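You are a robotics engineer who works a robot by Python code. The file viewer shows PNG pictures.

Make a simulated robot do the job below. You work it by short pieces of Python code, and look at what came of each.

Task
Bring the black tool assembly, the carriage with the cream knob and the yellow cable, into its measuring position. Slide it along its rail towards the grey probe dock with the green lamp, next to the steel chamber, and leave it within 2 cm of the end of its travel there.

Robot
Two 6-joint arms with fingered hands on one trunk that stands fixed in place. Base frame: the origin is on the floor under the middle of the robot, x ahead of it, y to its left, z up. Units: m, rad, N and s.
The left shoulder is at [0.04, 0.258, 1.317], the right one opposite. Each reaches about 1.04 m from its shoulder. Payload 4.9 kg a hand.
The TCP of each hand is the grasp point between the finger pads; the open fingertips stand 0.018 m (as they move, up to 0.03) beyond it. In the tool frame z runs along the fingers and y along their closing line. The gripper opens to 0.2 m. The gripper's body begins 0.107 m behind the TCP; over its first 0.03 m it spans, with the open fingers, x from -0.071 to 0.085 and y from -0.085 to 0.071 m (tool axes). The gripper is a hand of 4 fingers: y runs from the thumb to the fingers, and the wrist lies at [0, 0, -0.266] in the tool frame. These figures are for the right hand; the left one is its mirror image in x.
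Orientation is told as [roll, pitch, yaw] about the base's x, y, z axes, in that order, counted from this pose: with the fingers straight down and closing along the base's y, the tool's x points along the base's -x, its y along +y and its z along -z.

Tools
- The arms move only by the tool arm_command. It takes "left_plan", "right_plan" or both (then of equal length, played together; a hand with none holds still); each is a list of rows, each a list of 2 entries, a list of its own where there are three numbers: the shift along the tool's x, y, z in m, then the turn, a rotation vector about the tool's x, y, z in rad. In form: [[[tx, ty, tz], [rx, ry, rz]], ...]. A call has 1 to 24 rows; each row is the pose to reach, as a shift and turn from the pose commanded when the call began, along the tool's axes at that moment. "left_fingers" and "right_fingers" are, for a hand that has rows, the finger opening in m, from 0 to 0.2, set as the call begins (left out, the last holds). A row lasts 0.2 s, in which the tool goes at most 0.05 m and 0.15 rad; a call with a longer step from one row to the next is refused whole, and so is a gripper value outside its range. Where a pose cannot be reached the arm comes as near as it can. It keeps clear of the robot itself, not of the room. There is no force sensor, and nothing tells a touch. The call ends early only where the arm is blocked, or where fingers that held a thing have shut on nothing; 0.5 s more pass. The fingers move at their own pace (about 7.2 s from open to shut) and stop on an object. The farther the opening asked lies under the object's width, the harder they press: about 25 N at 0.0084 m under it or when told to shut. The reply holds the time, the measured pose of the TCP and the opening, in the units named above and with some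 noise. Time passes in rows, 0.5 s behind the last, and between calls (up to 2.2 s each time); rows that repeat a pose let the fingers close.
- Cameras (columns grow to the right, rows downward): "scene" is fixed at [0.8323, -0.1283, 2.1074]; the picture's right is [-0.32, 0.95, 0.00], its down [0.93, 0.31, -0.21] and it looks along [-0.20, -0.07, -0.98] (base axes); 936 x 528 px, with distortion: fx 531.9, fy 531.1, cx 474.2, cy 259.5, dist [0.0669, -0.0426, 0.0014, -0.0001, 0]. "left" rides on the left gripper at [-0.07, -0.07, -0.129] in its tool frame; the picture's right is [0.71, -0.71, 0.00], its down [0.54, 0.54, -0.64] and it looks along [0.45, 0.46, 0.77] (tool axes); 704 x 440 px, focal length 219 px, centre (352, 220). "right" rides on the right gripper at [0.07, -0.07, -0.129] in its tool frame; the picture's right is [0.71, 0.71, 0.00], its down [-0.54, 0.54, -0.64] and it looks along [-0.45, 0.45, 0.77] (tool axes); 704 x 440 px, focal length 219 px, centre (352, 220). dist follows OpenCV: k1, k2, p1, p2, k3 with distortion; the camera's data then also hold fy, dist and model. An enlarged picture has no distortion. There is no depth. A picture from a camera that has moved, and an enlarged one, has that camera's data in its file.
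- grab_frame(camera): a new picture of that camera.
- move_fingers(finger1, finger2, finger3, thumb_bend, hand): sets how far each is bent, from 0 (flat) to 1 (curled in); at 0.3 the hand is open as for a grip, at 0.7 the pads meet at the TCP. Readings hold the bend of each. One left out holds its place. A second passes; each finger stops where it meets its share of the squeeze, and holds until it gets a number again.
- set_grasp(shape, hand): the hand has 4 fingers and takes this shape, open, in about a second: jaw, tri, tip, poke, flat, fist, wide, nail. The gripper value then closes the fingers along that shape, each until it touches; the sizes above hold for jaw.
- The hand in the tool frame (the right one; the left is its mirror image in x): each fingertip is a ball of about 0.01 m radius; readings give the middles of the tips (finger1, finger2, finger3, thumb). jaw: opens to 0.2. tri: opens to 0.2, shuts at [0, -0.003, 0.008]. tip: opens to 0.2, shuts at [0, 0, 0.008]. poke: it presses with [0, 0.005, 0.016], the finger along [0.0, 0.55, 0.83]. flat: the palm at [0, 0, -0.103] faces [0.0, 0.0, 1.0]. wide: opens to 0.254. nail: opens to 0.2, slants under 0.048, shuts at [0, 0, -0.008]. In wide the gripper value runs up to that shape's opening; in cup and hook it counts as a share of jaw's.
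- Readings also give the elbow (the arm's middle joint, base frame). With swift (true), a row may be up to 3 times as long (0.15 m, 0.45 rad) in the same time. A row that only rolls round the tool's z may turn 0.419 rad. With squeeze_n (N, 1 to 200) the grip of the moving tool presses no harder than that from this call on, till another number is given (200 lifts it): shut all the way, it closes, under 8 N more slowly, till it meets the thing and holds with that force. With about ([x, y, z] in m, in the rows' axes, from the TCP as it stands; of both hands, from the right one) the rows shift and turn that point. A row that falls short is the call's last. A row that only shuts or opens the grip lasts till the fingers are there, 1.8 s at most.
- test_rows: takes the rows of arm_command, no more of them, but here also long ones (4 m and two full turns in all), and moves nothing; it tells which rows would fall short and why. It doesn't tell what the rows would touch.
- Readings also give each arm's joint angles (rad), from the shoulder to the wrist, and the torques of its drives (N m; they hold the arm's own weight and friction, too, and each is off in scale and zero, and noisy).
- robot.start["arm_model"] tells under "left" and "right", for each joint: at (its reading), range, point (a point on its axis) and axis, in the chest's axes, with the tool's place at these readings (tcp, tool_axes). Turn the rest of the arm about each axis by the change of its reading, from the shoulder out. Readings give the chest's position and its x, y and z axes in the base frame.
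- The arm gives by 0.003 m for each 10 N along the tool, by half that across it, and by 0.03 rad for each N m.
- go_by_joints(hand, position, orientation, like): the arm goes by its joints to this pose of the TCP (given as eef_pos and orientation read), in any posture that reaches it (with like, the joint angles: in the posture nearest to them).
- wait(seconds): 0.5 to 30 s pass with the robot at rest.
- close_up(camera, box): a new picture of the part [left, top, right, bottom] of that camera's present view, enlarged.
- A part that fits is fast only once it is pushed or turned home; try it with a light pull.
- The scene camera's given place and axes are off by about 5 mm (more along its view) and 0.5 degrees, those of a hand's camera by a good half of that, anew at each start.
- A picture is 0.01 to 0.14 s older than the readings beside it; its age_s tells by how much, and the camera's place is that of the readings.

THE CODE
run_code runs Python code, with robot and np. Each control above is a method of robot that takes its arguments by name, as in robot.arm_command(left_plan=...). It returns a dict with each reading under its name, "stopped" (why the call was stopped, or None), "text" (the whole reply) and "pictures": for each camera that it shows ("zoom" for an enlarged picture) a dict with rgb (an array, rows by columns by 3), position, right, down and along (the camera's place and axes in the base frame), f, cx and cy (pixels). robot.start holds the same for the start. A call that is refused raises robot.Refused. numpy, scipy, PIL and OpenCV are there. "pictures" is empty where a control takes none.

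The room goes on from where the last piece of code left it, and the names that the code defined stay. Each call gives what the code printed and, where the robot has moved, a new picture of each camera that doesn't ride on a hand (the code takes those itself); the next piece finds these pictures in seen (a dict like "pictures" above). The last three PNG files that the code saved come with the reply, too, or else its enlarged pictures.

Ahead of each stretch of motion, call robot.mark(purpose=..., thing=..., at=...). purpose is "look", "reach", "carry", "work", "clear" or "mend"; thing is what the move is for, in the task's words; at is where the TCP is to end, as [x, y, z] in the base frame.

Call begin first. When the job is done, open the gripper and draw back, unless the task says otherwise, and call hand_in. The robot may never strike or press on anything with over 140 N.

Request:
begin()

```text
The code runs in /workdir/runs/start0.
time_s: 0.0
left_eef_pos: [0.4438, 0.4064, 1.1995]
left_orientation: [0.0, -0.001, 0.001]
left_finger_gap: 0.1997
left_shape: jaw
left_bend: [0.3, 0.3, 0.3, 0.3]
left_fingertips: [[-0.1087, -0.0005, 0.0081], [0.0002, 0.1103, 0.0082], [0.1101, -0.0006, 0.0082], [-0.0006, -0.11, 0.0084]]
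left_joint angles: [-0.026, 2.395, 0.0, 2.056, -1.223, 1.415, -1.628]
left_joint torques: [10.87, 15.16, -0.39, -11.85, 0.01, 0.02, 0.03]
left_elbow: [0.0839, 0.5115, 1.5894]
right_eef_pos: [0.438, -0.5, 1.1998]
right_orientation: [0.0, 0.0, -0.373]
right_finger_gap: 0.1999
right_shape: jaw
right_bend: [0.3, 0.3, 0.3, 0.3]
right_fingertips: [[0.1091, 0.0003, 0.0078], [0.0002, 0.1088, 0.0079], [-0.1092, 0.0003, 0.0077], [0.0001, -0.1095, 0.0074]]
right_joint angles: [0.138, 1.936, 0.0, 1.944, -1.798, 1.909, 1.676]
right_joint torques: [12.45, 21.69, 1.45, -4.34, -0.39, 0.04, -0.14]
right_elbow: [0.0548, -0.6063, 1.4534]
chest position: [0.0004, 0.0007, 1.3168]
chest axes: [[1.0, 0.0, 0.0], [0.0, 1.0, 0.0], [0.0, 0.0, 1.0]]
at 0 s; pictures: scene
```

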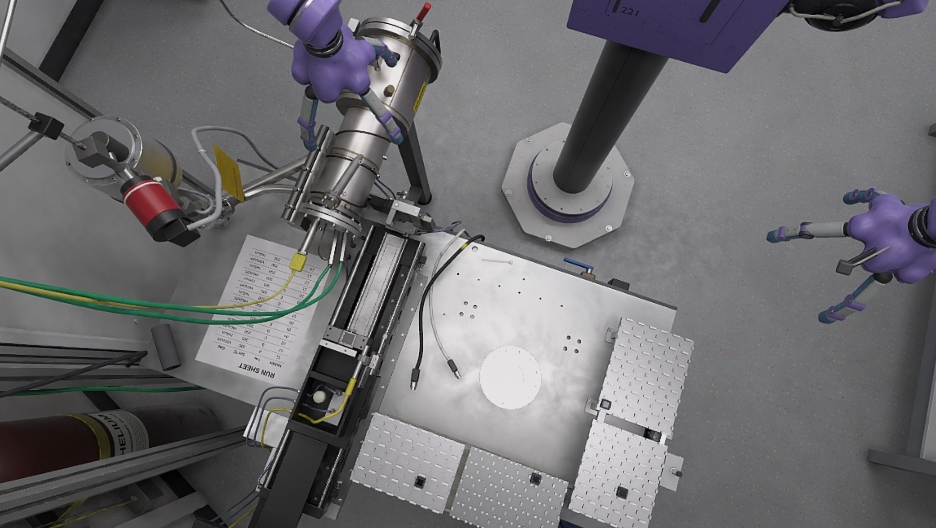

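```python
from PIL import Image
import json
print({k:v for k,v in robot.start.items() if k not in('pictures','text')})
p=robot.start['pictures']['scene']
print({k:v for k,v in p.items() if k!='rgb'})
z1=robot.close_up(camera='scene',box=[230,300,430,480])['pictures']['zoom']
z2=robot.close_up(camera='scene',box=[320,170,480,330])['pictures']['zoom']
r=robot.grab_frame(camera='right')['pictures']['right']
print({k:v for k,v in z1.items() if k!='rgb'},z1['rgb'].shape)
Image.fromarray(z1['rgb']).save('z1.png');Image.fromarray(z2['rgb']).save('z2.png');Image.fromarray(r['rgb']).save('r.png')
```

```text
{'stopped': None, 'time_s': 0.0, 'left_eef_pos': [0.4438, 0.4064, 1.1995], 'left_orientation': [0.0, -0.001, 0.001], 'left_finger_gap': 0.1997, 'left_shape': 'jaw', 'left_bend': [0.3, 0.3, 0.3, 0.3], 'left_fingertips': [[-0.1087, -0.0005, 0.0081], [0.0002, 0.1103, 0.0082], [0.1101, -0.0006, 0.0082], [-0.0006, -0.11, 0.0084]], 'left_joint angles': [-0.026, 2.395, 0.0, 2.056, -1.223, 1.415, -1.628], 'left_joint torques': [10.87, 15.16, -0.39, -11.85, 0.01, 0.02, 0.03], 'left_elbow': [0.0839, 0.5115, 1.5894], 'right_eef_pos': [0.438, -0.5, 1.1998], 'right_orientation': [0.0, 0.0, -0.373], 'right_finger_gap': 0.1999, 'right_shape': 'jaw', 'right_bend': [0.3, 0.3, 0.3, 0.3], 'right_fingertips': [[0.1091, 0.0003, 0.0078], [0.0002, 0.1088, 0.0079], [-0.1092, 0.0003, 0.0077], [0.0001, -0.1095, 0.0074]], 'right_joint angles': [0.138, 1.936, 0.0, 1.944, -1.798, 1.909, 1.676], 'right_joint torques': [12.45, 21.69, 1.45, -4.34, -0.39, 0.04, -0.14], 'right_elbow': [0.0548, -0.6063, 1.4534], 'chest position': [0.0004, 0.0007, 1.3168], 'chest axes': [[1.0, 0.0, 0.0], [0.0, 1.0, 0.0], [0.0, 0.0, 1.0]], 'arm_model': {'left': {'at': [-0.0267, 2.39477, 0.0, 2.05617, -1.2226, 1.41511, -1.62804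], 'range': [[-1.15192, 2.96706], [-0.40143, 2.56563], [0.0, 0.0], [0.03491, 2.51327], [-2.86234, 2.86234], [-2.86234, 2.86234], [-3.00197, 3.00197]], 'point': [[0.04, 0.1816, 0.0], [0.04, 0.2581, 0.0], [0.0422, 0.3341, 0.0821], [0.0801, 0.5116, 0.2729], [0.2073, 0.4909, 0.2471], [0.444, 0.4052, 0.1482], [0.4441, 0.4052, 0.0932]], 'axis': [[0.0, -1.0, 0.0], [0.9996, 0.0, -0.0267], [0.0, 0.0, 0.0], [-0.0182, 0.7339, -0.679], [-0.875, 0.3169, 0.3659], [-0.0493, 0.8644, 0.5005], [-0.0007, -0.0004, 1.0]], 'slides': [False, False, False, False, False, False, False], 'tcp': [0.4442, 0.4053, -0.1176], 'tool_axes': [[-1.0, 0.0007, -0.0007], [0.0007, 1.0, 0.0004], [0.0007, 0.0004, -1.0]]}, 'right': {'at': [0.13823, 1.93487, 0.0, 1.94517, -1.79786, 1.91009, 1.67569], 'range': [[-1.15192, 2.96706], [-0.40143, 2.56563], [0.0, 0.0], [0.03491, 2.51327], [-2.86234, 2.86234], [-2.86234, 2.86234], [-3.00197, 3.00197]], 'point': [[0.04, -0.1817, 0.0], [0.04, -0.2581, 0.0], [0.0345, -0.3627, 0.0395], [0.0541, -0.6068, 0.1361], [0.1842, -0.5918, 0.1484], [0.4384, -0.4994, 0.1482], [0.4384, -0.4994, 0.0932]], 'axis': [[0.0, -1.0, 0.0], [-0.9905, 0.0, -0.1378], [0.0, 0.0, 0.0], [-0.1288, 0.356, 0.9256], [0.9398, 0.3417, -0.0007], [0.2281, 0.8353, -0.5002], [-0.0001, 0.0, -1.0]], 'slides': [False, False, False, False, False, False, False], 'tcp': [0.4384, -0.4994, -0.1175], 'tool_axes': [[-0.9318, 0.363, 0.0001], [0.363, 0.9318, -0.0001], [-0.0001, 0.0, -1.0]]}}}
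{'position': array([ 0.8323, -0.1283,  2.1074]), 'right': array([-0.3188,  0.9478,  0.    ]), 'down': array([ 0.9271,  0.3118, -0.208 ]), 'along': array([-0.1971, -0.0663, -0.9781]), 'f': 531.9, 'cx': 474.2, 'cy': 259.5, 'fy': 531.1, 'dist': array([ 0.0669, -0.0426,  0.0014, -0.0001,  0.    ]), 'model': 'radial', 'age_s': 0.058}
{'position': array([ 0.8323, -0.1283,  2.1074]), 'right': array([-0.3188,  0.9478,  0.    ]), 'down': array([ 0.9271,  0.3118, -0.208 ]), 'along': array([-0.1971, -0.0663, -0.9781]), 'f': 1568.6, 'cx': 887.9, 'cy': -117.7, 'age_s': 0.058} (526, 936, 3)
at 0 s; pictures: z1.png, z2.png, r.png
```

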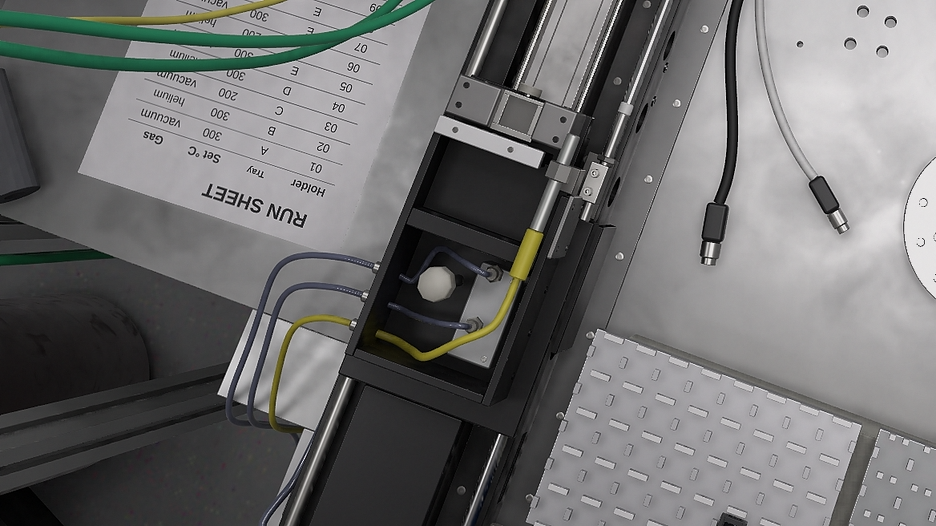

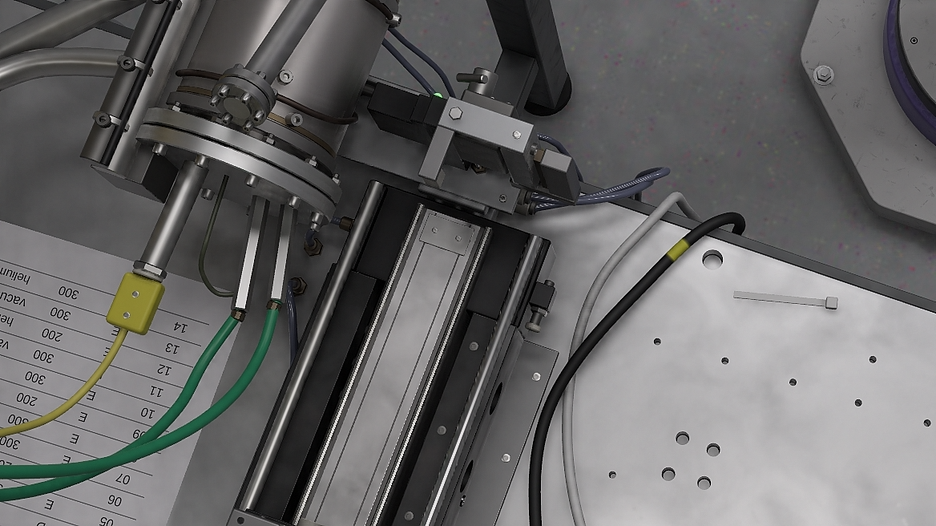

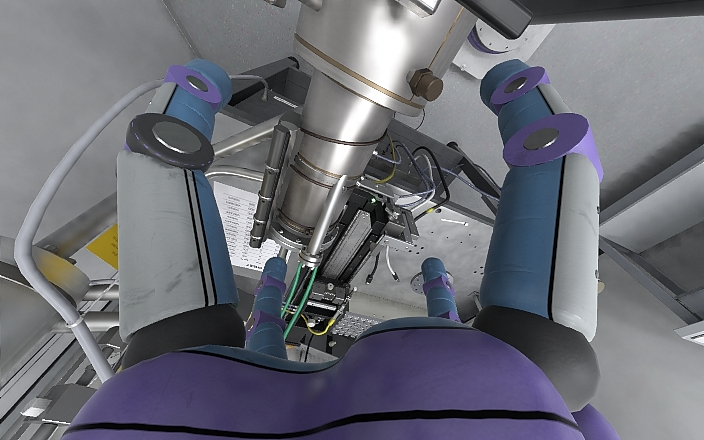

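```python
l=robot.grab_frame(camera='left')['pictures']['left']
rz=robot.close_up(camera='right',box=[260,170,460,370])['pictures']['zoom']
z3=robot.close_up(camera='scene',box=[270,340,400,440])['pictures']['zoom']
for q in (l,r,rz,z3):print({k:v for k,v in q.items() if k!='rgb'},q['rgb'].shape)
Image.fromarray(l['rgb']).save('l.png');Image.fromarray(rz['rgb']).resize((1408,880)).save('rz.png');Image.fromarray(z3['rgb']).save('z3.png')
```

```text
{'position': array([0.5127, 0.3353, 1.3284]), 'right': array([-7.068e-01, -7.074e-01, -5.000e-04]), 'down': array([-0.5426,  0.5418,  0.6419]), 'along': array([-0.4538,  0.454 , -0.7668]), 'f': 218.9, 'cx': 352.0, 'cy': 220.0, 'age_s': 0.02} (440, 704, 3)
{'position': array([ 0.3481, -0.5391,  1.3275]), 'right': array([-0.4029,  0.9153,  0.0011]), 'down': array([0.7012, 0.3079, 0.643 ]), 'along': array([ 0.5882,  0.2598, -0.7659]), 'f': 218.9, 'cx': 352.0, 'cy': 220.0, 'age_s': 0.049} (440, 704, 3)
{'position': array([ 0.3481, -0.5391,  1.3275]), 'right': array([-0.4029,  0.9153,  0.0011]), 'down': array([0.7012, 0.3079, 0.643 ]), 'along': array([ 0.5882,  0.2598, -0.7659]), 'f': 481.6, 'cx': 334.4, 'cy': 110.0, 'age_s': 0.049} (440, 704, 3)
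{'position': array([ 0.8323, -0.1283,  2.1074]), 'right': array([-0.3188,  0.9478,  0.    ]), 'down': array([ 0.9271,  0.3118, -0.208 ]), 'along': array([-0.1971, -0.0663, -0.9781]), 'f': 2813.4, 'cx': 1196.8, 'cy': -421.6, 'age_s': 0.058} (526, 936, 3)
at 0 s; pictures: l.png, rz.png, z3.png
```

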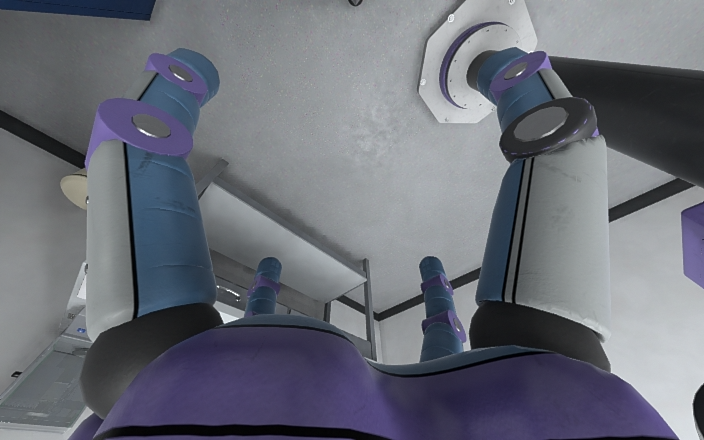

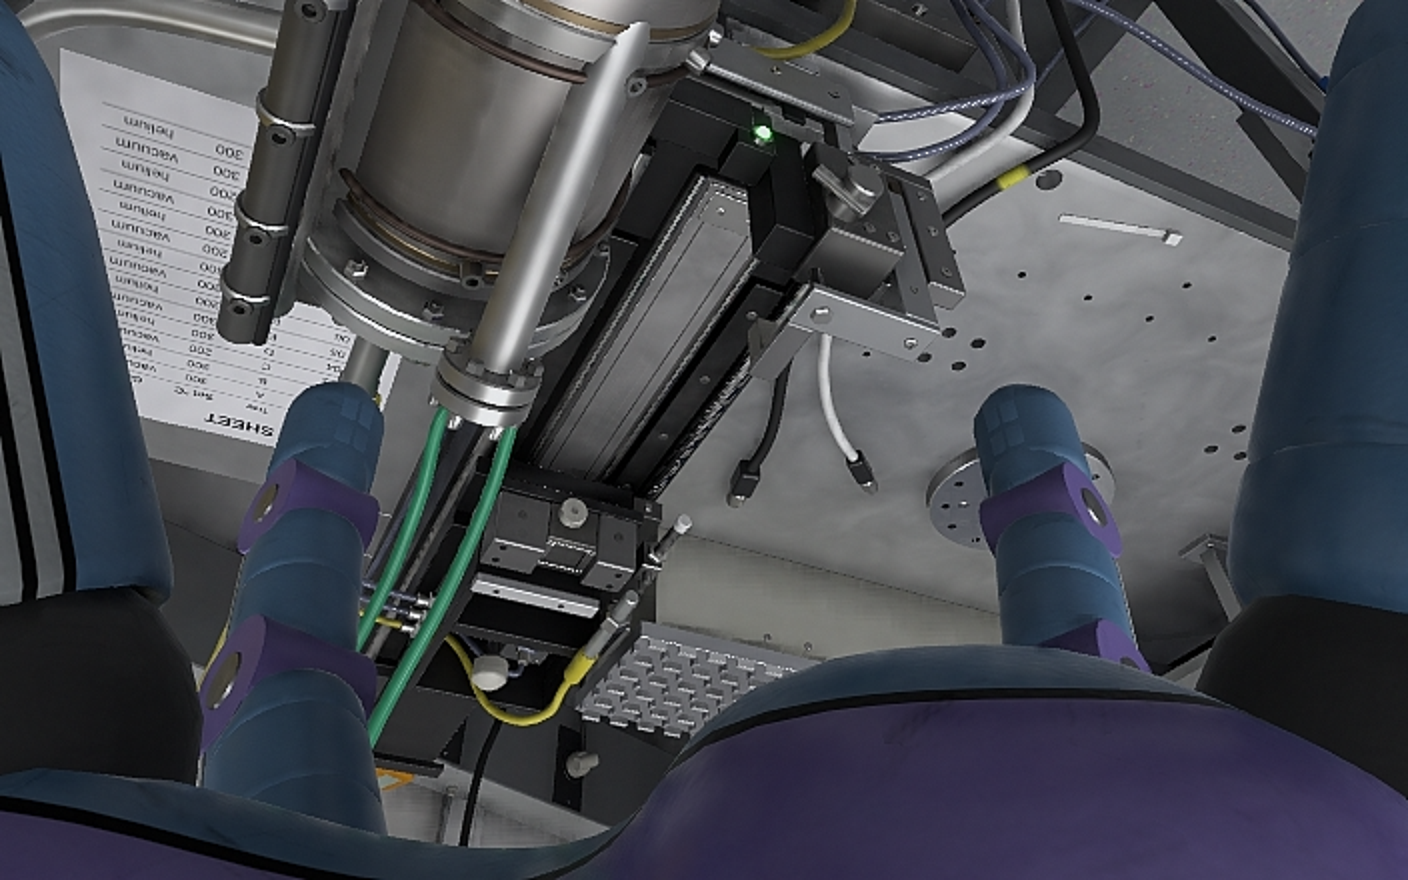

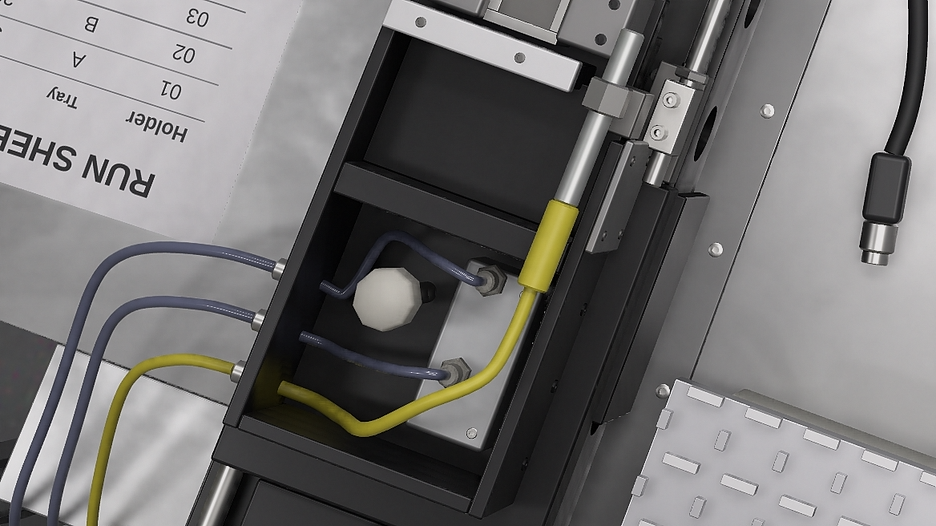

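```python
import cv2
def ray(p,u,v):
    if 'dist' in p:
        K=np.array([[p['f'],0,p['cx']],[0,p['fy'],p['cy']],[0,0,1]])
        x,y=cv2.undistortPoints(np.array([[[u,v]]],float),K,np.array(p['dist']))[0,0]
    else:
        x=(u-p['cx'])/p['f'];y=(v-p['cy'])/p['f']
    d=np.array(p['along'])+x*np.array(p['right'])+y*np.array(p['down'])
    return np.array(p['position']),d/np.linalg.norm(d)
def tri(*obs):
    A=np.zeros((3,3));b=np.zeros(3);R=[ray(*o) for o in obs]
    for o,d in R:
        M=np.eye(3)-np.outer(d,d);A+=M;b+=M@o
    X=np.linalg.solve(A,b)
    return X.round(4),[round(float(np.linalg.norm(np.cross(X-o,d))),4) for o,d in R]
def onz(p,u,v,z):
    o,d=ray(p,u,v);return (o+d*(z-o[2])/d[2]).round(4)
def proj(p,X):
    X=np.array(X,float)-p['position'];c=np.array([X@p['right'],X@p['down'],X@p['along']])
    if 'dist' in p:
        K=np.array([[p['f'],0,p['cx']],[0,p['fy'],p['cy']],[0,0,1]])
        return cv2.projectPoints(c[None],np.zeros(3),np.zeros(3),K,np.array(p['dist']))[0].ravel()
    return np.array([p['cx']+p['f']*c[0]/c[2],p['cy']+p['f']*c[1]/c[2]])
print('knob',tri((z3,385,300),(rz,489/2,677/2)))
print('lamp',tri((z2,438,96),(rz,763/2,133/2)))
print('dock screw1',tri((z2,456,114),(rz,821/2,315/2)))
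print('dock screw2',tri((z2,517,134),(rz,910/2,343/2)))
print('bar hole1',tri((z3,421,22),(rz,504/2,593/2)))
print('bar hole2',tri((z3,519,58),(rz,565/2,606/2)))
print('table hole',tri((z2,712,260),(rz,1048/2,180/2)))
print('tie',tri((z2,832,303),(rz,1172/2,238/2)))
print('flange small',tri((z2,243,97),(rz,487/2,402/2)))
print('yellow cable bend',tri((z3,362,430),(rz,515/2,722/2)))
rz2=robot.close_up(camera='right',box=[285,270,365,345])['pictures']['zoom']
rz3=robot.close_up(camera='right',box=[335,175,425,260])['pictures']['zoom']
z4=robot.close_up(camera='scene',box=[350,185,460,265])['pictures']['zoom']
def sv(p,n,s=1):
    im=Image.fromarray(p['rgb']);im.resize((int(im.width*s),int(im.height*s)),Image.LANCZOS).save(n)
sv(rz2,'a.png',2);sv(rz3,'b.png',2);sv(z4,'c.png')
```

```text
knob (array([ 0.9686, -0.3948,  1.0412]), [0.0021, 0.0021])
lamp (array([ 0.5395, -0.4147,  1.0048]), [0.002, 0.002])
dock screw1 (array([ 0.5649, -0.3826,  1.0725]), [0.0018, 0.0018])
dock screw2 (array([ 0.5648, -0.3427,  1.0719]), [0.0016, 0.0016])
bar hole1 (array([ 0.8698, -0.4184,  1.039 ]), [0.0043, 0.0043])
bar hole2 (array([ 0.8707, -0.3798,  1.038 ]), [0.0035, 0.0035])
table hole (array([ 0.5642, -0.2153,  0.9031]), [0.0022, 0.0022])
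tie (array([ 0.5676, -0.1256,  0.9071]), [0.002, 0.002])
flange small (array([ 0.6076, -0.4938,  1.1187]), [0.002, 0.002])
yellow cable bend (array([ 1.0078, -0.3732,  1.0533]), [0.0119, 0.0119])
at 0 s; pictures: a.png, b.png, c.png
```

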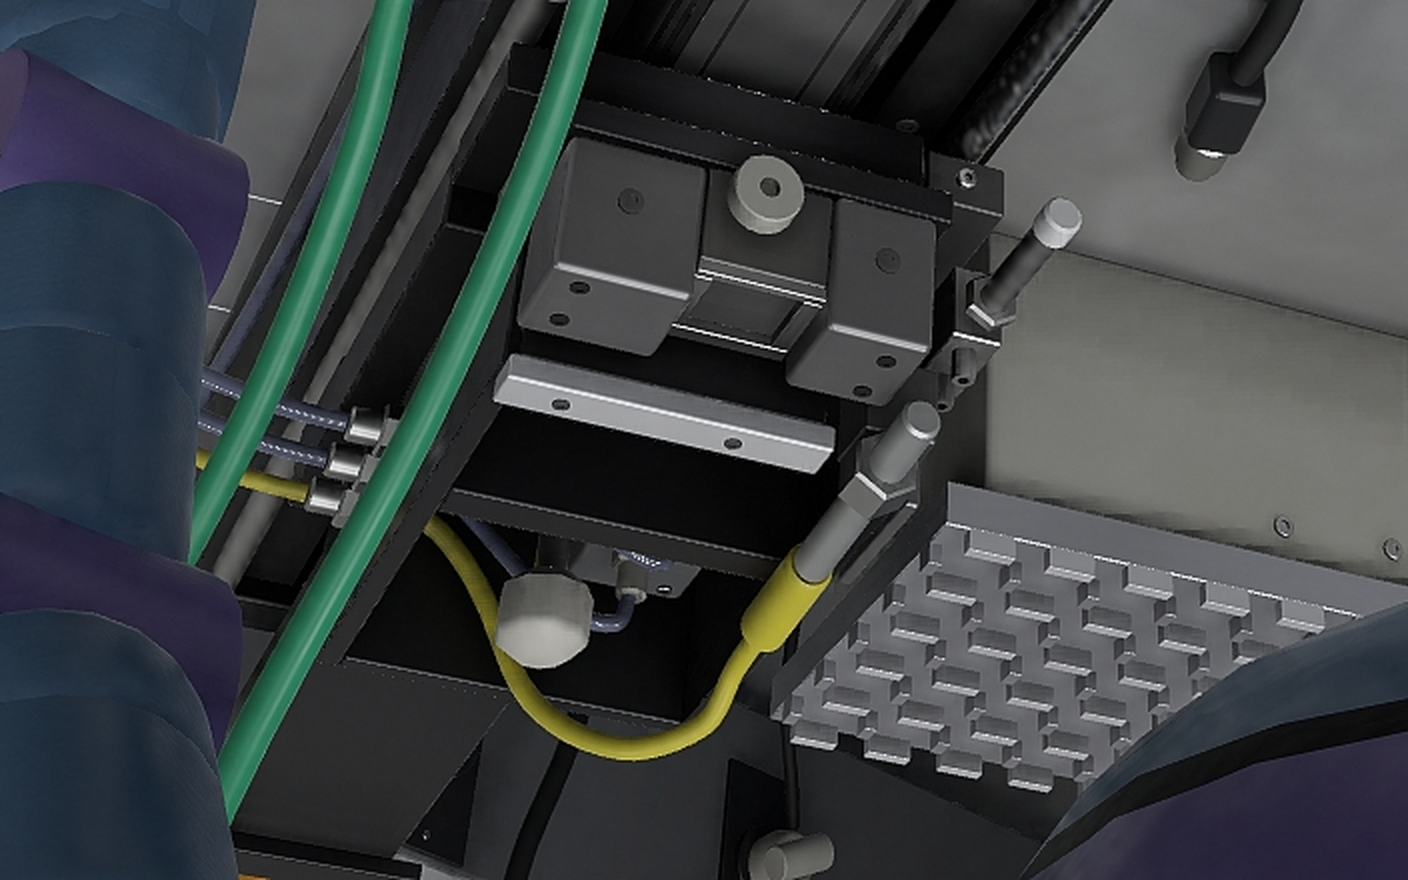

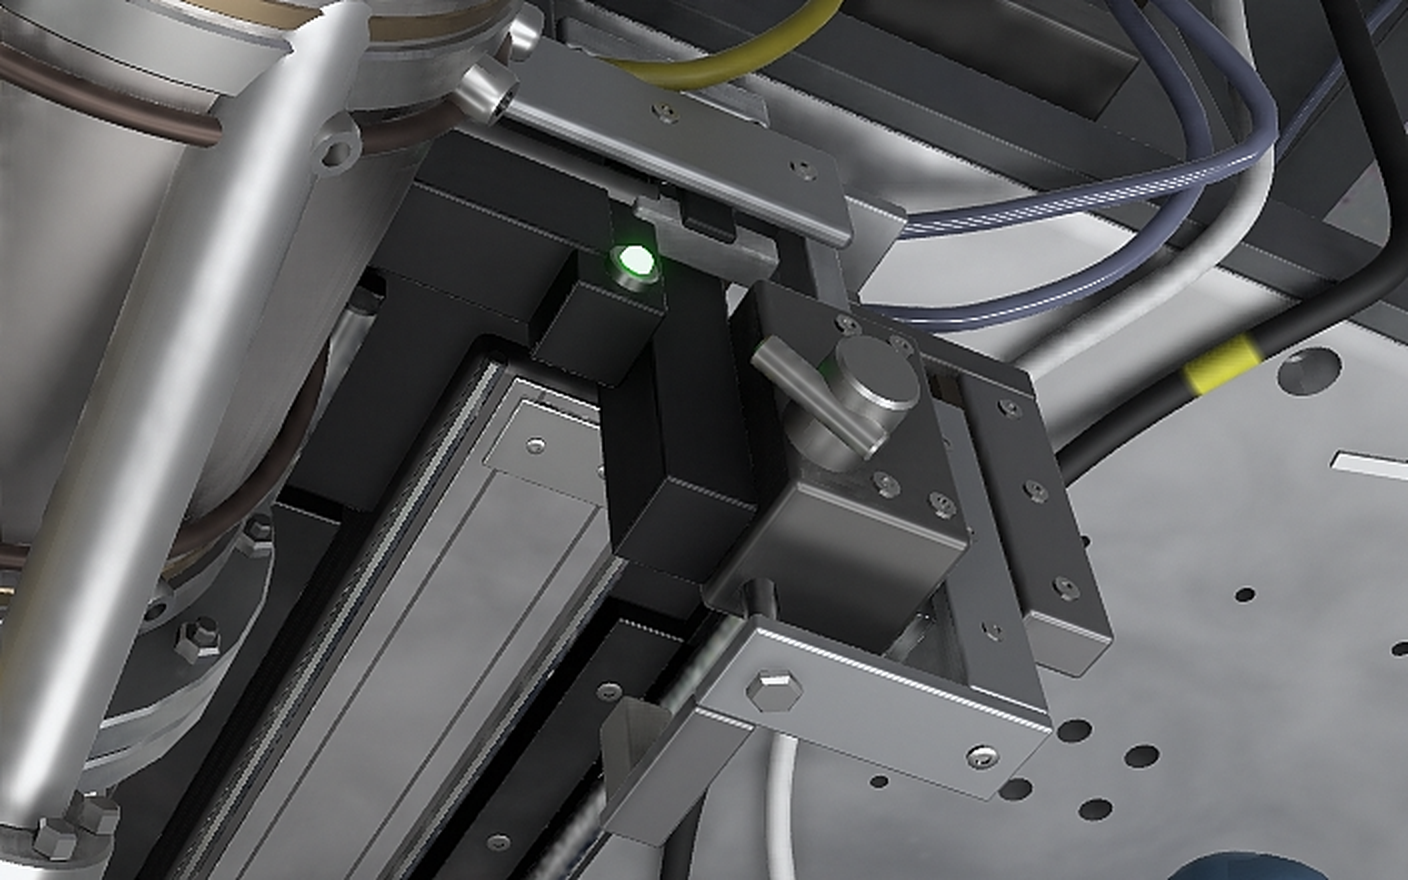

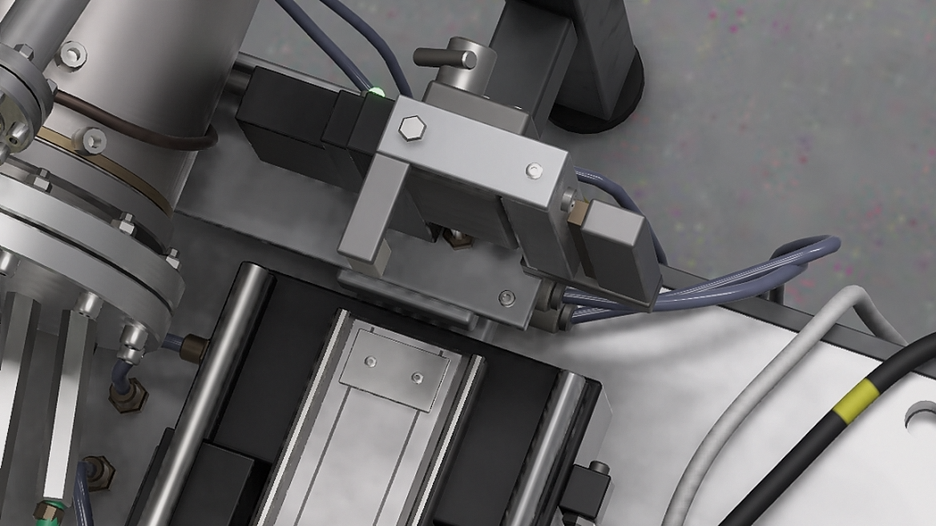

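```python
def T(n,a,b):print(n,tri(a,(b[0],b[1]/2,b[2]/2)))
T('knob top',(z3,383,300),(rz2,541,640))
T('bar h1',(z3,421,22),(rz2,560,404))
T('bar h2',(z3,519,58),(rz2,733,443))
T('bar rear right corner',(z3,571,91),(rz2,816,473))
T('bar rear left corner',(z3,383,26),(rz2,495,400))
T('block hole R rear',(z3,600,39),(rz2,862,391))
T('block hole R front',(z3,614,4),(rz2,885,361))
T('yellow sleeve rear',(z3,533,287),(rz2,762,640))
T('yellow sleeve front',(z3,564,207),(rz2,808,570))
T('probe tip',(z3,632,34),(rz2,922,420))
T('rear wall left inner',(z3,243,414),(rz2,343,660))
T('crosswall front left',(z3,345,163),(rz2,453,490))
T('crosswall rear left',(z3,333,192),(rz2,440,512))
T('dock arm end L',(z4,338,252),(rz3,603,826))
T('dock arm end R',(z4,373,264),(rz3,658,846))
T('dock top far R',(z4,547,210),(rz3,990,798))
T('rail screw',(z4,371,361),(rz3,536,445))
T('rod end',(z4,257,268),(rz3,366,298))
T('front button',(z1,531,90),(rz2,768,187))
T('stop pin',(z1,673,2),(rz2,1062,215))
for n,uv in dict(rearL=(224,424),rearR=(484,517),crossR=(527,228),crossR2=(520,256)).items():print(n,onz(z3,*uv,1.03))
z5=robot.close_up(camera='scene',box=[300,270,420,380])['pictures']['zoom']
z6=robot.close_up(camera='scene',box=[200,400,400,528])['pictures']['zoom']
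z7=robot.close_up(camera='scene',box=[750,170,936,335])['pictures']['zoom']
sv(z5,'a.png',1.5);sv(z6,'b.png');sv(z7,'c.png',1.5)
```

```text
knob top (array([ 0.9686, -0.3948,  1.0432]), [0.0023, 0.0023])
bar h1 (array([ 0.8707, -0.4209,  1.0377]), [0.0022, 0.0022])
bar h2 (array([ 0.8712, -0.3809,  1.0378]), [0.0023, 0.0023])
bar rear right corner (array([ 0.8765, -0.3586,  1.0374]), [0.0018, 0.0018])
bar rear left corner (array([ 0.8766, -0.4341,  1.0366]), [0.0023, 0.0023])
block hole R rear (array([ 0.8551, -0.3569,  1.0282]), [0.0023, 0.0023])
block hole R front (array([ 0.8412, -0.3567,  1.0282]), [0.0021, 0.0021])
yellow sleeve rear (array([ 0.9469, -0.3452,  1.043 ]), [0.0016, 0.0016])
yellow sleeve front (array([ 0.9167, -0.3453,  1.0393]), [0.0019, 0.0019])
probe tip (array([ 0.8493, -0.3446,  1.0353]), [0.0023, 0.0023])
rear wall left inner (array([ 1.0244, -0.4315,  1.0316]), [0.002, 0.002])
crosswall front left (array([ 0.9285, -0.4299,  1.0318]), [0.0023, 0.0023])
crosswall rear left (array([ 0.9397, -0.4299,  1.0319]), [0.0024, 0.0024])
dock arm end L (array([ 0.6083, -0.3911,  1.0696]), [0.0021, 0.0021])
dock arm end R (array([ 0.6087, -0.3798,  1.0698]), [0.0017, 0.0017])
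dock top far R (array([ 0.575 , -0.3347,  1.0702]), [0.0021, 0.0021])
rail screw (array([ 0.6168, -0.3949,  0.9593]), [0.0024, 0.0024])
rod end (array([ 0.5979, -0.4428,  0.9575]), [0.0032, 0.0032])
front button (array([ 0.8293, -0.391 ,  1.0004]), [0.0024, 0.0024])
stop pin (array([ 0.752 , -0.3314,  1.0338]), [0.019, 0.019])
rearL [ 1.0309 -0.4392  1.03  ]
rearR [ 1.0308 -0.3365  1.03  ]
crossR [ 0.9298 -0.3592  1.03  ]
crossR2 [ 0.9401 -0.358   1.03  ]
at 0 s; pictures: a.png, b.png, c.png
```

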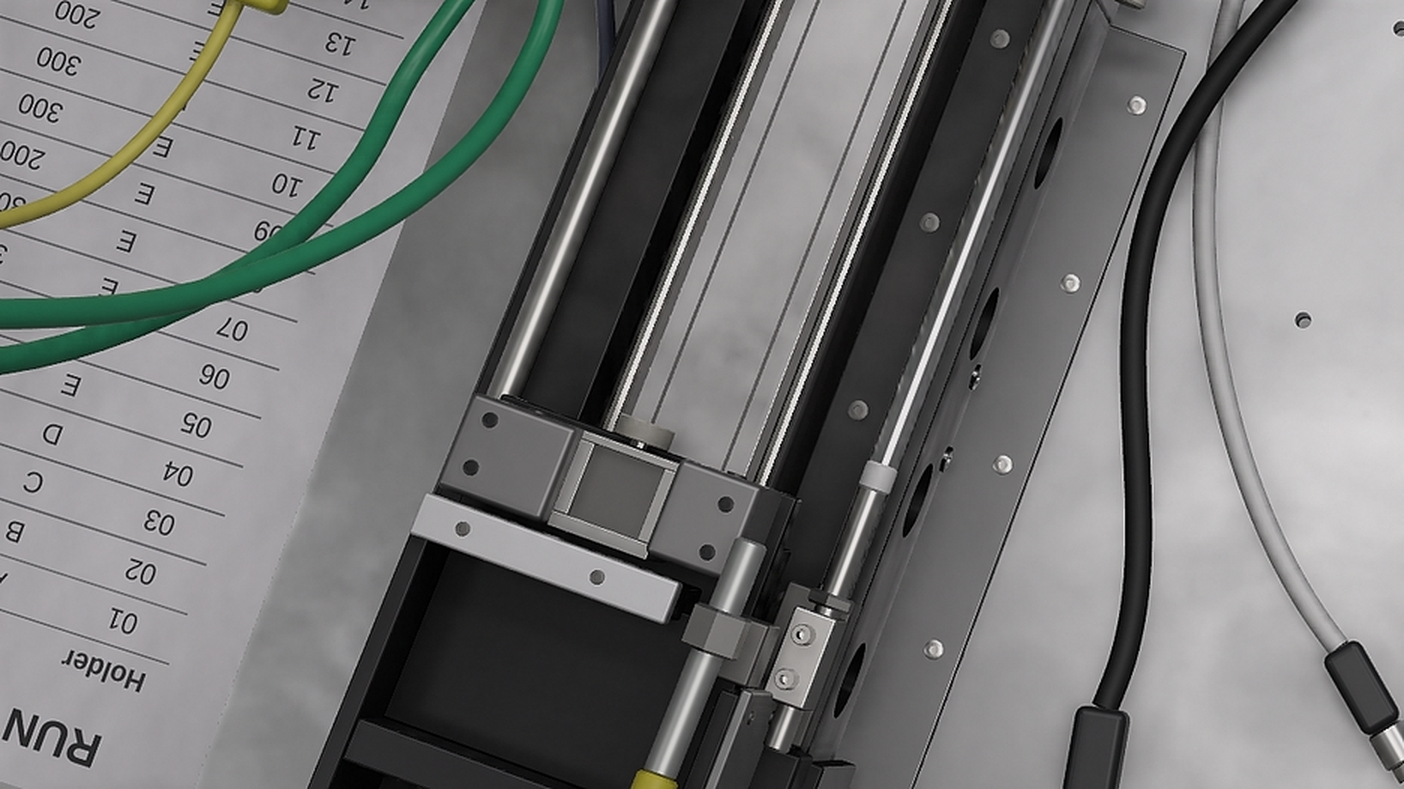

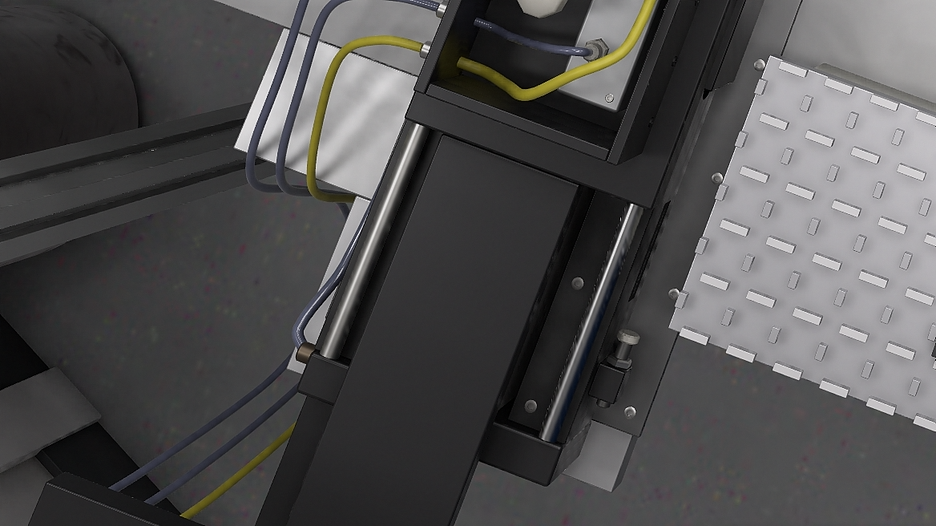

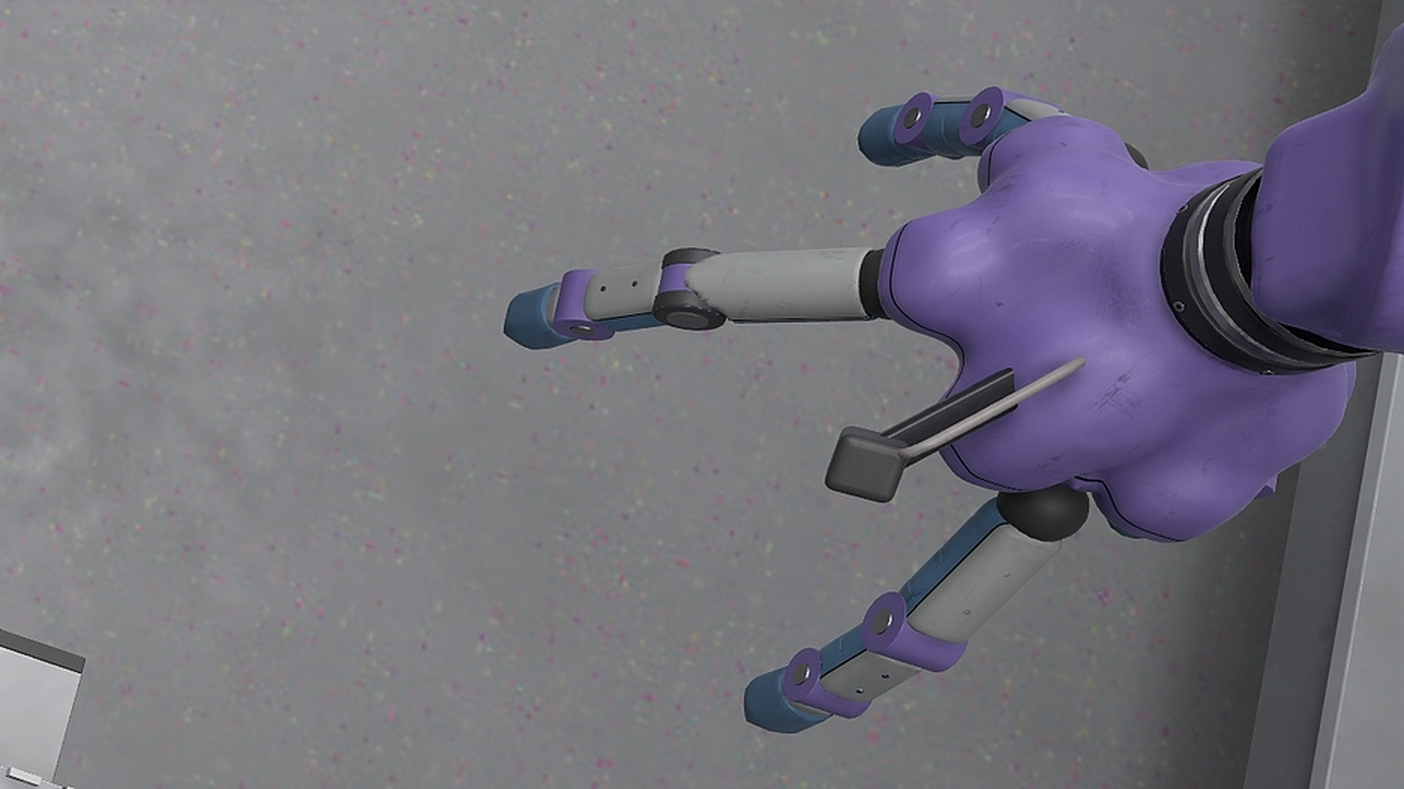

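```python
from scipy.spatial.transform import Rotation as Rot
from scipy.optimize import least_squares
print('rodL',onz(z4,257,268,.9575),onz(z6,328,355,.9575),onz(z6,417,127,.9575))
print('rodR',onz(z4,572,377,.9575),onz(z6,548,438,.9575),onz(z6,634,206,.9575))
for z in(.93,.945,.96):print('stops',onz(z2,534,329,z),onz(z6,630,333,z))
print('carriage front', onz(z5,478/1.5,396/1.5,1.028),onz(z5,757/1.5,482/1.5,1.028),onz(z5,795/1.5,497/1.5,.98))
T('stop pin',(z5,881/1.5,465/1.5),(rz2,1062,215))
T('button',(z5,648/1.5,420/1.5),(rz2,768,187))
print('bay floor corner',[onz(z3,366,160,z) for z in (1.0,.99,.98,.97)])
print('knob stem base',[onz(z3,424,293,z) for z in (1.0,.99,.98,.97)])
R0=np.diag([-1.,1,-1])
def Rof(rpy):return Rot.from_euler('xyz',rpy).as_matrix()@R0
def rpyof(R):return Rot.from_matrix(R@R0.T).as_euler('xyz')
Rr=Rof(robot.start['right_orientation']);Pr=np.array(robot.start['right_eef_pos'])
for n,uv,y in (('pip',(540,138),-.0135),('dip',(517,84),-.012),('tip',(507,88),0),('base',(535,365),0)):
    o,d=ray(r,*uv);o=Rr.T@(o-Pr);d=Rr.T@d;print(n,(o+d*(y-o[1])/d[1]).round(4))
am=robot.start['arm_model']['right'];C=np.array(robot.start['chest position'])
def fk(q,pts=False):
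    R=np.eye(3);t=np.zeros(3);P=[]
    for i in range(7):
        a=np.array(am['axis'][i]);p=np.array(am['point'][i]);P.append(R@p+t+C)
        if np.linalg.norm(a)<.5:continue
        Ri=Rot.from_rotvec(a/np.linalg.norm(a)*(q[i]-am['at'][i])).as_matrix()
        t=R@(p-Ri@p)+t;R=R@Ri
    out=(R@np.array(am['tcp'])+t+C,R@np.array(am['tool_axes']).T)
    return out+(np.array(P),) if pts else out
idx=[0,1,3,4,5,6];rg=np.array(am['range'])
def ik(p,R,q0):
    def f(x):
        q=np.zeros(7);q[idx]=x;pp,RR=fk(q)
        return np.r_[pp-p,.3*Rot.from_matrix(RR@R.T).as_rotvec()]
    s=least_squares(f,np.clip(np.array(q0)[idx],rg[idx,0]+1e-4,rg[idx,1]-1e-4),bounds=(rg[idx,0],rg[idx,1]))
    q=np.zeros(7);q[idx]=s.x;return q,np.linalg.norm(s.fun)
q0=np.array(robot.start['right_joint angles'])
for x in(.9686,.90):
  for th in (20,25,30,35,40,45,50,55):
    R=Rof([0,-np.radians(th),0]);p=np.array([x,-.395,1.035])-.008*R[:,2]
    q,e=ik(p,R,q0);print(x,th,q.round(2),round(e,4),fk(q,1)[2][3].round(3))
```

```text
rodL [ 0.5995 -0.4456  0.9575] [ 1.1723 -0.4524  0.9575] [ 1.0598 -0.4524  0.9575]
rodR [ 0.6013 -0.3307  0.9575] [ 1.1731 -0.3364  0.9575] [ 1.0602 -0.3362  0.9575]
stops [ 0.6568 -0.3149  0.93  ] [ 1.1226 -0.3209  0.93  ]
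stops [ 0.659  -0.3126  0.945 ] [ 1.1189 -0.3184  0.945 ]
stops [ 0.6613 -0.3102  0.96  ] [ 1.1152 -0.316   0.96  ]
carriage front [ 0.8363 -0.4354  1.028 ] [ 0.8337 -0.3524  1.028 ] [ 0.8343 -0.3503  0.98  ]
stop pin (array([ 0.8167, -0.3246,  0.9978]), [0.0022, 0.0022])
button (array([ 0.8263, -0.3917,  1.0024]), [0.0022, 0.0022])
bay floor corner [array([ 0.9285, -0.4338,  1.    ]), array([ 0.9294, -0.4366,  0.99  ]), array([ 0.9302, -0.4394,  0.98  ]), array([ 0.9311, -0.4421,  0.97  ])]
knob stem base [array([ 0.9676, -0.3941,  1.    ]), array([ 0.9688, -0.3965,  0.99  ]), array([ 0.97  , -0.3989,  0.98  ]), array([ 0.9713, -0.4013,  0.97  ])]
pip [ 0.0927 -0.0135 -0.0625]
dip [ 0.1061 -0.012  -0.0255]
tip [ 0.1107  0.     -0.0009]
base [ 0.0587  0.     -0.111 ]
0.9686 20 [ 1.42  0.27  0.    0.03 -2.86  1.07  0.75] 0.1293 [ 0.4   -0.359  1.294]
0.9686 25 [ 1.42  0.27  0.    0.03 -2.86  1.03  0.76] 0.1092 [ 0.401 -0.356  1.294]
0.9686 30 [ 1.42  0.26  0.    0.03 -2.86  0.98  0.78] 0.0897 [ 0.402 -0.354  1.294]
0.9686 35 [ 1.41  0.25  0.    0.03 -2.86  0.93  0.79] 0.0714 [ 0.402 -0.351  1.293]
0.9686 40 [ 1.41  0.24  0.    0.03 -2.86  0.87  0.82] 0.0552 [ 0.403 -0.347  1.292]
0.9686 45 [ 1.41  0.23  0.    0.03 -2.86  0.8   0.84] 0.0428 [ 0.404 -0.343  1.29 ]
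0.9686 50 [ 1.4   0.22  0.    0.03 -2.86  0.73  0.88] 0.0376 [ 0.405 -0.339  1.287]
0.9686 55 [ 0.97  0.26  0.    0.75 -2.86  0.91  0.96] 0.0366 [ 0.357 -0.352  1.141]
0.9 20 [ 1.41  0.31  0.    0.03 -2.86  1.19  0.69] 0.1282 [ 0.397 -0.37   1.293]
0.9 25 [ 1.41  0.3   0.    0.03 -2.86  1.15  0.69] 0.1128 [ 0.397 -0.368  1.294]
0.9 30 [ 0.97  0.36  0.    0.81 -2.86  1.4   0.8 ] 0.1091 [ 0.347 -0.389  1.147]
0.9 35 [ 0.9   0.36  0.    0.93 -2.86  1.37  0.85] 0.0945 [ 0.334 -0.391  1.125]
0.9 40 [ 0.84  0.36  0.    1.02 -2.86  1.32  0.89] 0.0805 [ 0.322 -0.39   1.109]
0.9 45 [ 0.79  0.36  0.    1.09 -2.86  1.25  0.94] 0.0674 [ 0.311 -0.389  1.094]
0.9 50 [ 0.74  0.35  0.    1.15 -2.86  1.17  0.99] 0.0552 [ 0.3   -0.387  1.08 ]
0.9 55 [ 0.69  0.35  0.    1.21 -2.86  1.08  1.04] 0.044 [ 0.289 -0.384  1.067]
at 0 s; pictures: none, as the robot has not moved
```

```python
rng=np.random.default_rng(0)
def allik(p,R,n=25):
    S=[]
    for i in range(n):
        q,e=ik(p,R,rng.uniform(rg[:,0],rg[:,1]))
        if e<1e-3 and not any(np.abs(q-s).max()<.05 for s in S):S.append(q)
    return S
print(fk(q0,1))
print('start',[s.round(2) for s in allik(*fk(q0))])
for x,ths in((.9686,(40,45,50)),(.90,(25,30,35,45)),(.75,(0,20)),(.68,(0,20))):
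  for th in ths:
    R=Rof([0,-np.radians(th),0]);p=np.array([x,-.395,1.035])-.008*R[:,2]
    print(x,th,[(s.round(2).tolist(),fk(s,1)[2][3].round(2).tolist()) for s in allik(p,R,14)])
```

```text
(array([ 0.43921163, -0.49937259,  1.19965548]), array([[-9.31434858e-01,  3.63934516e-01,  1.04445711e-03],
       [ 3.63933005e-01,  9.31434932e-01, -1.34989520e-03],
       [-1.45729729e-03, -9.40926916e-04, -9.99998548e-01]]), array([[ 0.0404    , -0.181     ,  1.3168    ],
       [ 0.0404    , -0.2574    ,  1.3168    ],
       [ 0.03489283, -0.36195487,  1.35641831],
       [ 0.05447711, -0.60594965,  1.45328695],
       [ 0.18459329, -0.59109884,  1.46559684],
       [ 0.43890755, -0.4990139 ,  1.46535507],
       [ 0.4389705 , -0.49908814,  1.41035515]]))
start [array([ 0.14,  1.94,  0.  ,  1.94, -1.8 ,  1.91,  1.68]), array([ 0.14,  1.94,  0.  ,  1.94,  2.57, -1.91, -0.24])]
0.9686 40 [([1.26, 0.18, 0.0, 0.41, 0.5, -1.16, -1.46], [0.4, -0.33, 1.24])]
0.9686 45 [([1.12, 0.19, 0.0, 0.64, 0.54, -1.16, -1.44], [0.38, -0.33, 1.19])]
0.9686 50 [([1.02, 0.2, 0.0, 0.77, 0.55, -1.09, -1.46], [0.37, -0.33, 1.15])]
0.9 25 [([1.22, 0.19, 0.0, 0.58, 0.63, -1.65, -1.24], [0.4, -0.33, 1.22]), ([1.22, 0.19, 0.0, 0.58, 2.78, 1.65, 0.91], [0.4, -0.33, 1.22])]
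0.9 30 [([1.09, 0.2, 0.0, 0.79, 0.67, -1.64, -1.23], [0.38, -0.33, 1.18]), ([1.09, 0.2, 0.0, 0.79, 2.82, 1.64, 0.93], [0.38, -0.33, 1.18])]
0.9 35 [([1.0, 0.22, 0.0, 0.93, 0.68, -1.59, -1.23], [0.36, -0.34, 1.15])]
0.9 45 [([0.84, 0.24, 0.0, 1.13, 0.67, -1.42, -1.27], [0.33, -0.35, 1.1])]
0.75 0 [([1.09, 0.21, 0.0, 0.9, 2.15, 2.65, 0.32], [0.38, -0.34, 1.18])]
0.75 20 [([0.78, 0.3, 0.0, 1.4, 1.14, -2.33, -0.76], [0.32, -0.37, 1.09]), ([0.78, 0.3, 0.0, 1.4, 2.56, 2.33, 0.66], [0.32, -0.37, 1.09])]
0.68 0 []
0.68 20 [([0.61, 0.39, 0.0, 1.68, 2.55, 2.52, 0.62], [0.27, -0.4, 1.05]), ([0.61, 0.39, 0.0, 1.68, 1.4, -2.52, -0.53], [0.27, -0.4, 1.05])]
at 0 s; pictures: none, as the robot has not moved
```

```python
z8=robot.close_up(camera='scene',box=[230,0,500,280])['pictures']['zoom']
r=robot.grab_frame(camera='right')['pictures']['right']
z9=robot.close_up(camera='scene',box=[0,60,330,340])['pictures']['zoom']
sv(z8,'a.png',2);sv(r,'b.png',2);sv(z9,'c.png',1.5)
```

```text
at 0 s; pictures: a.png, b.png, c.png
```

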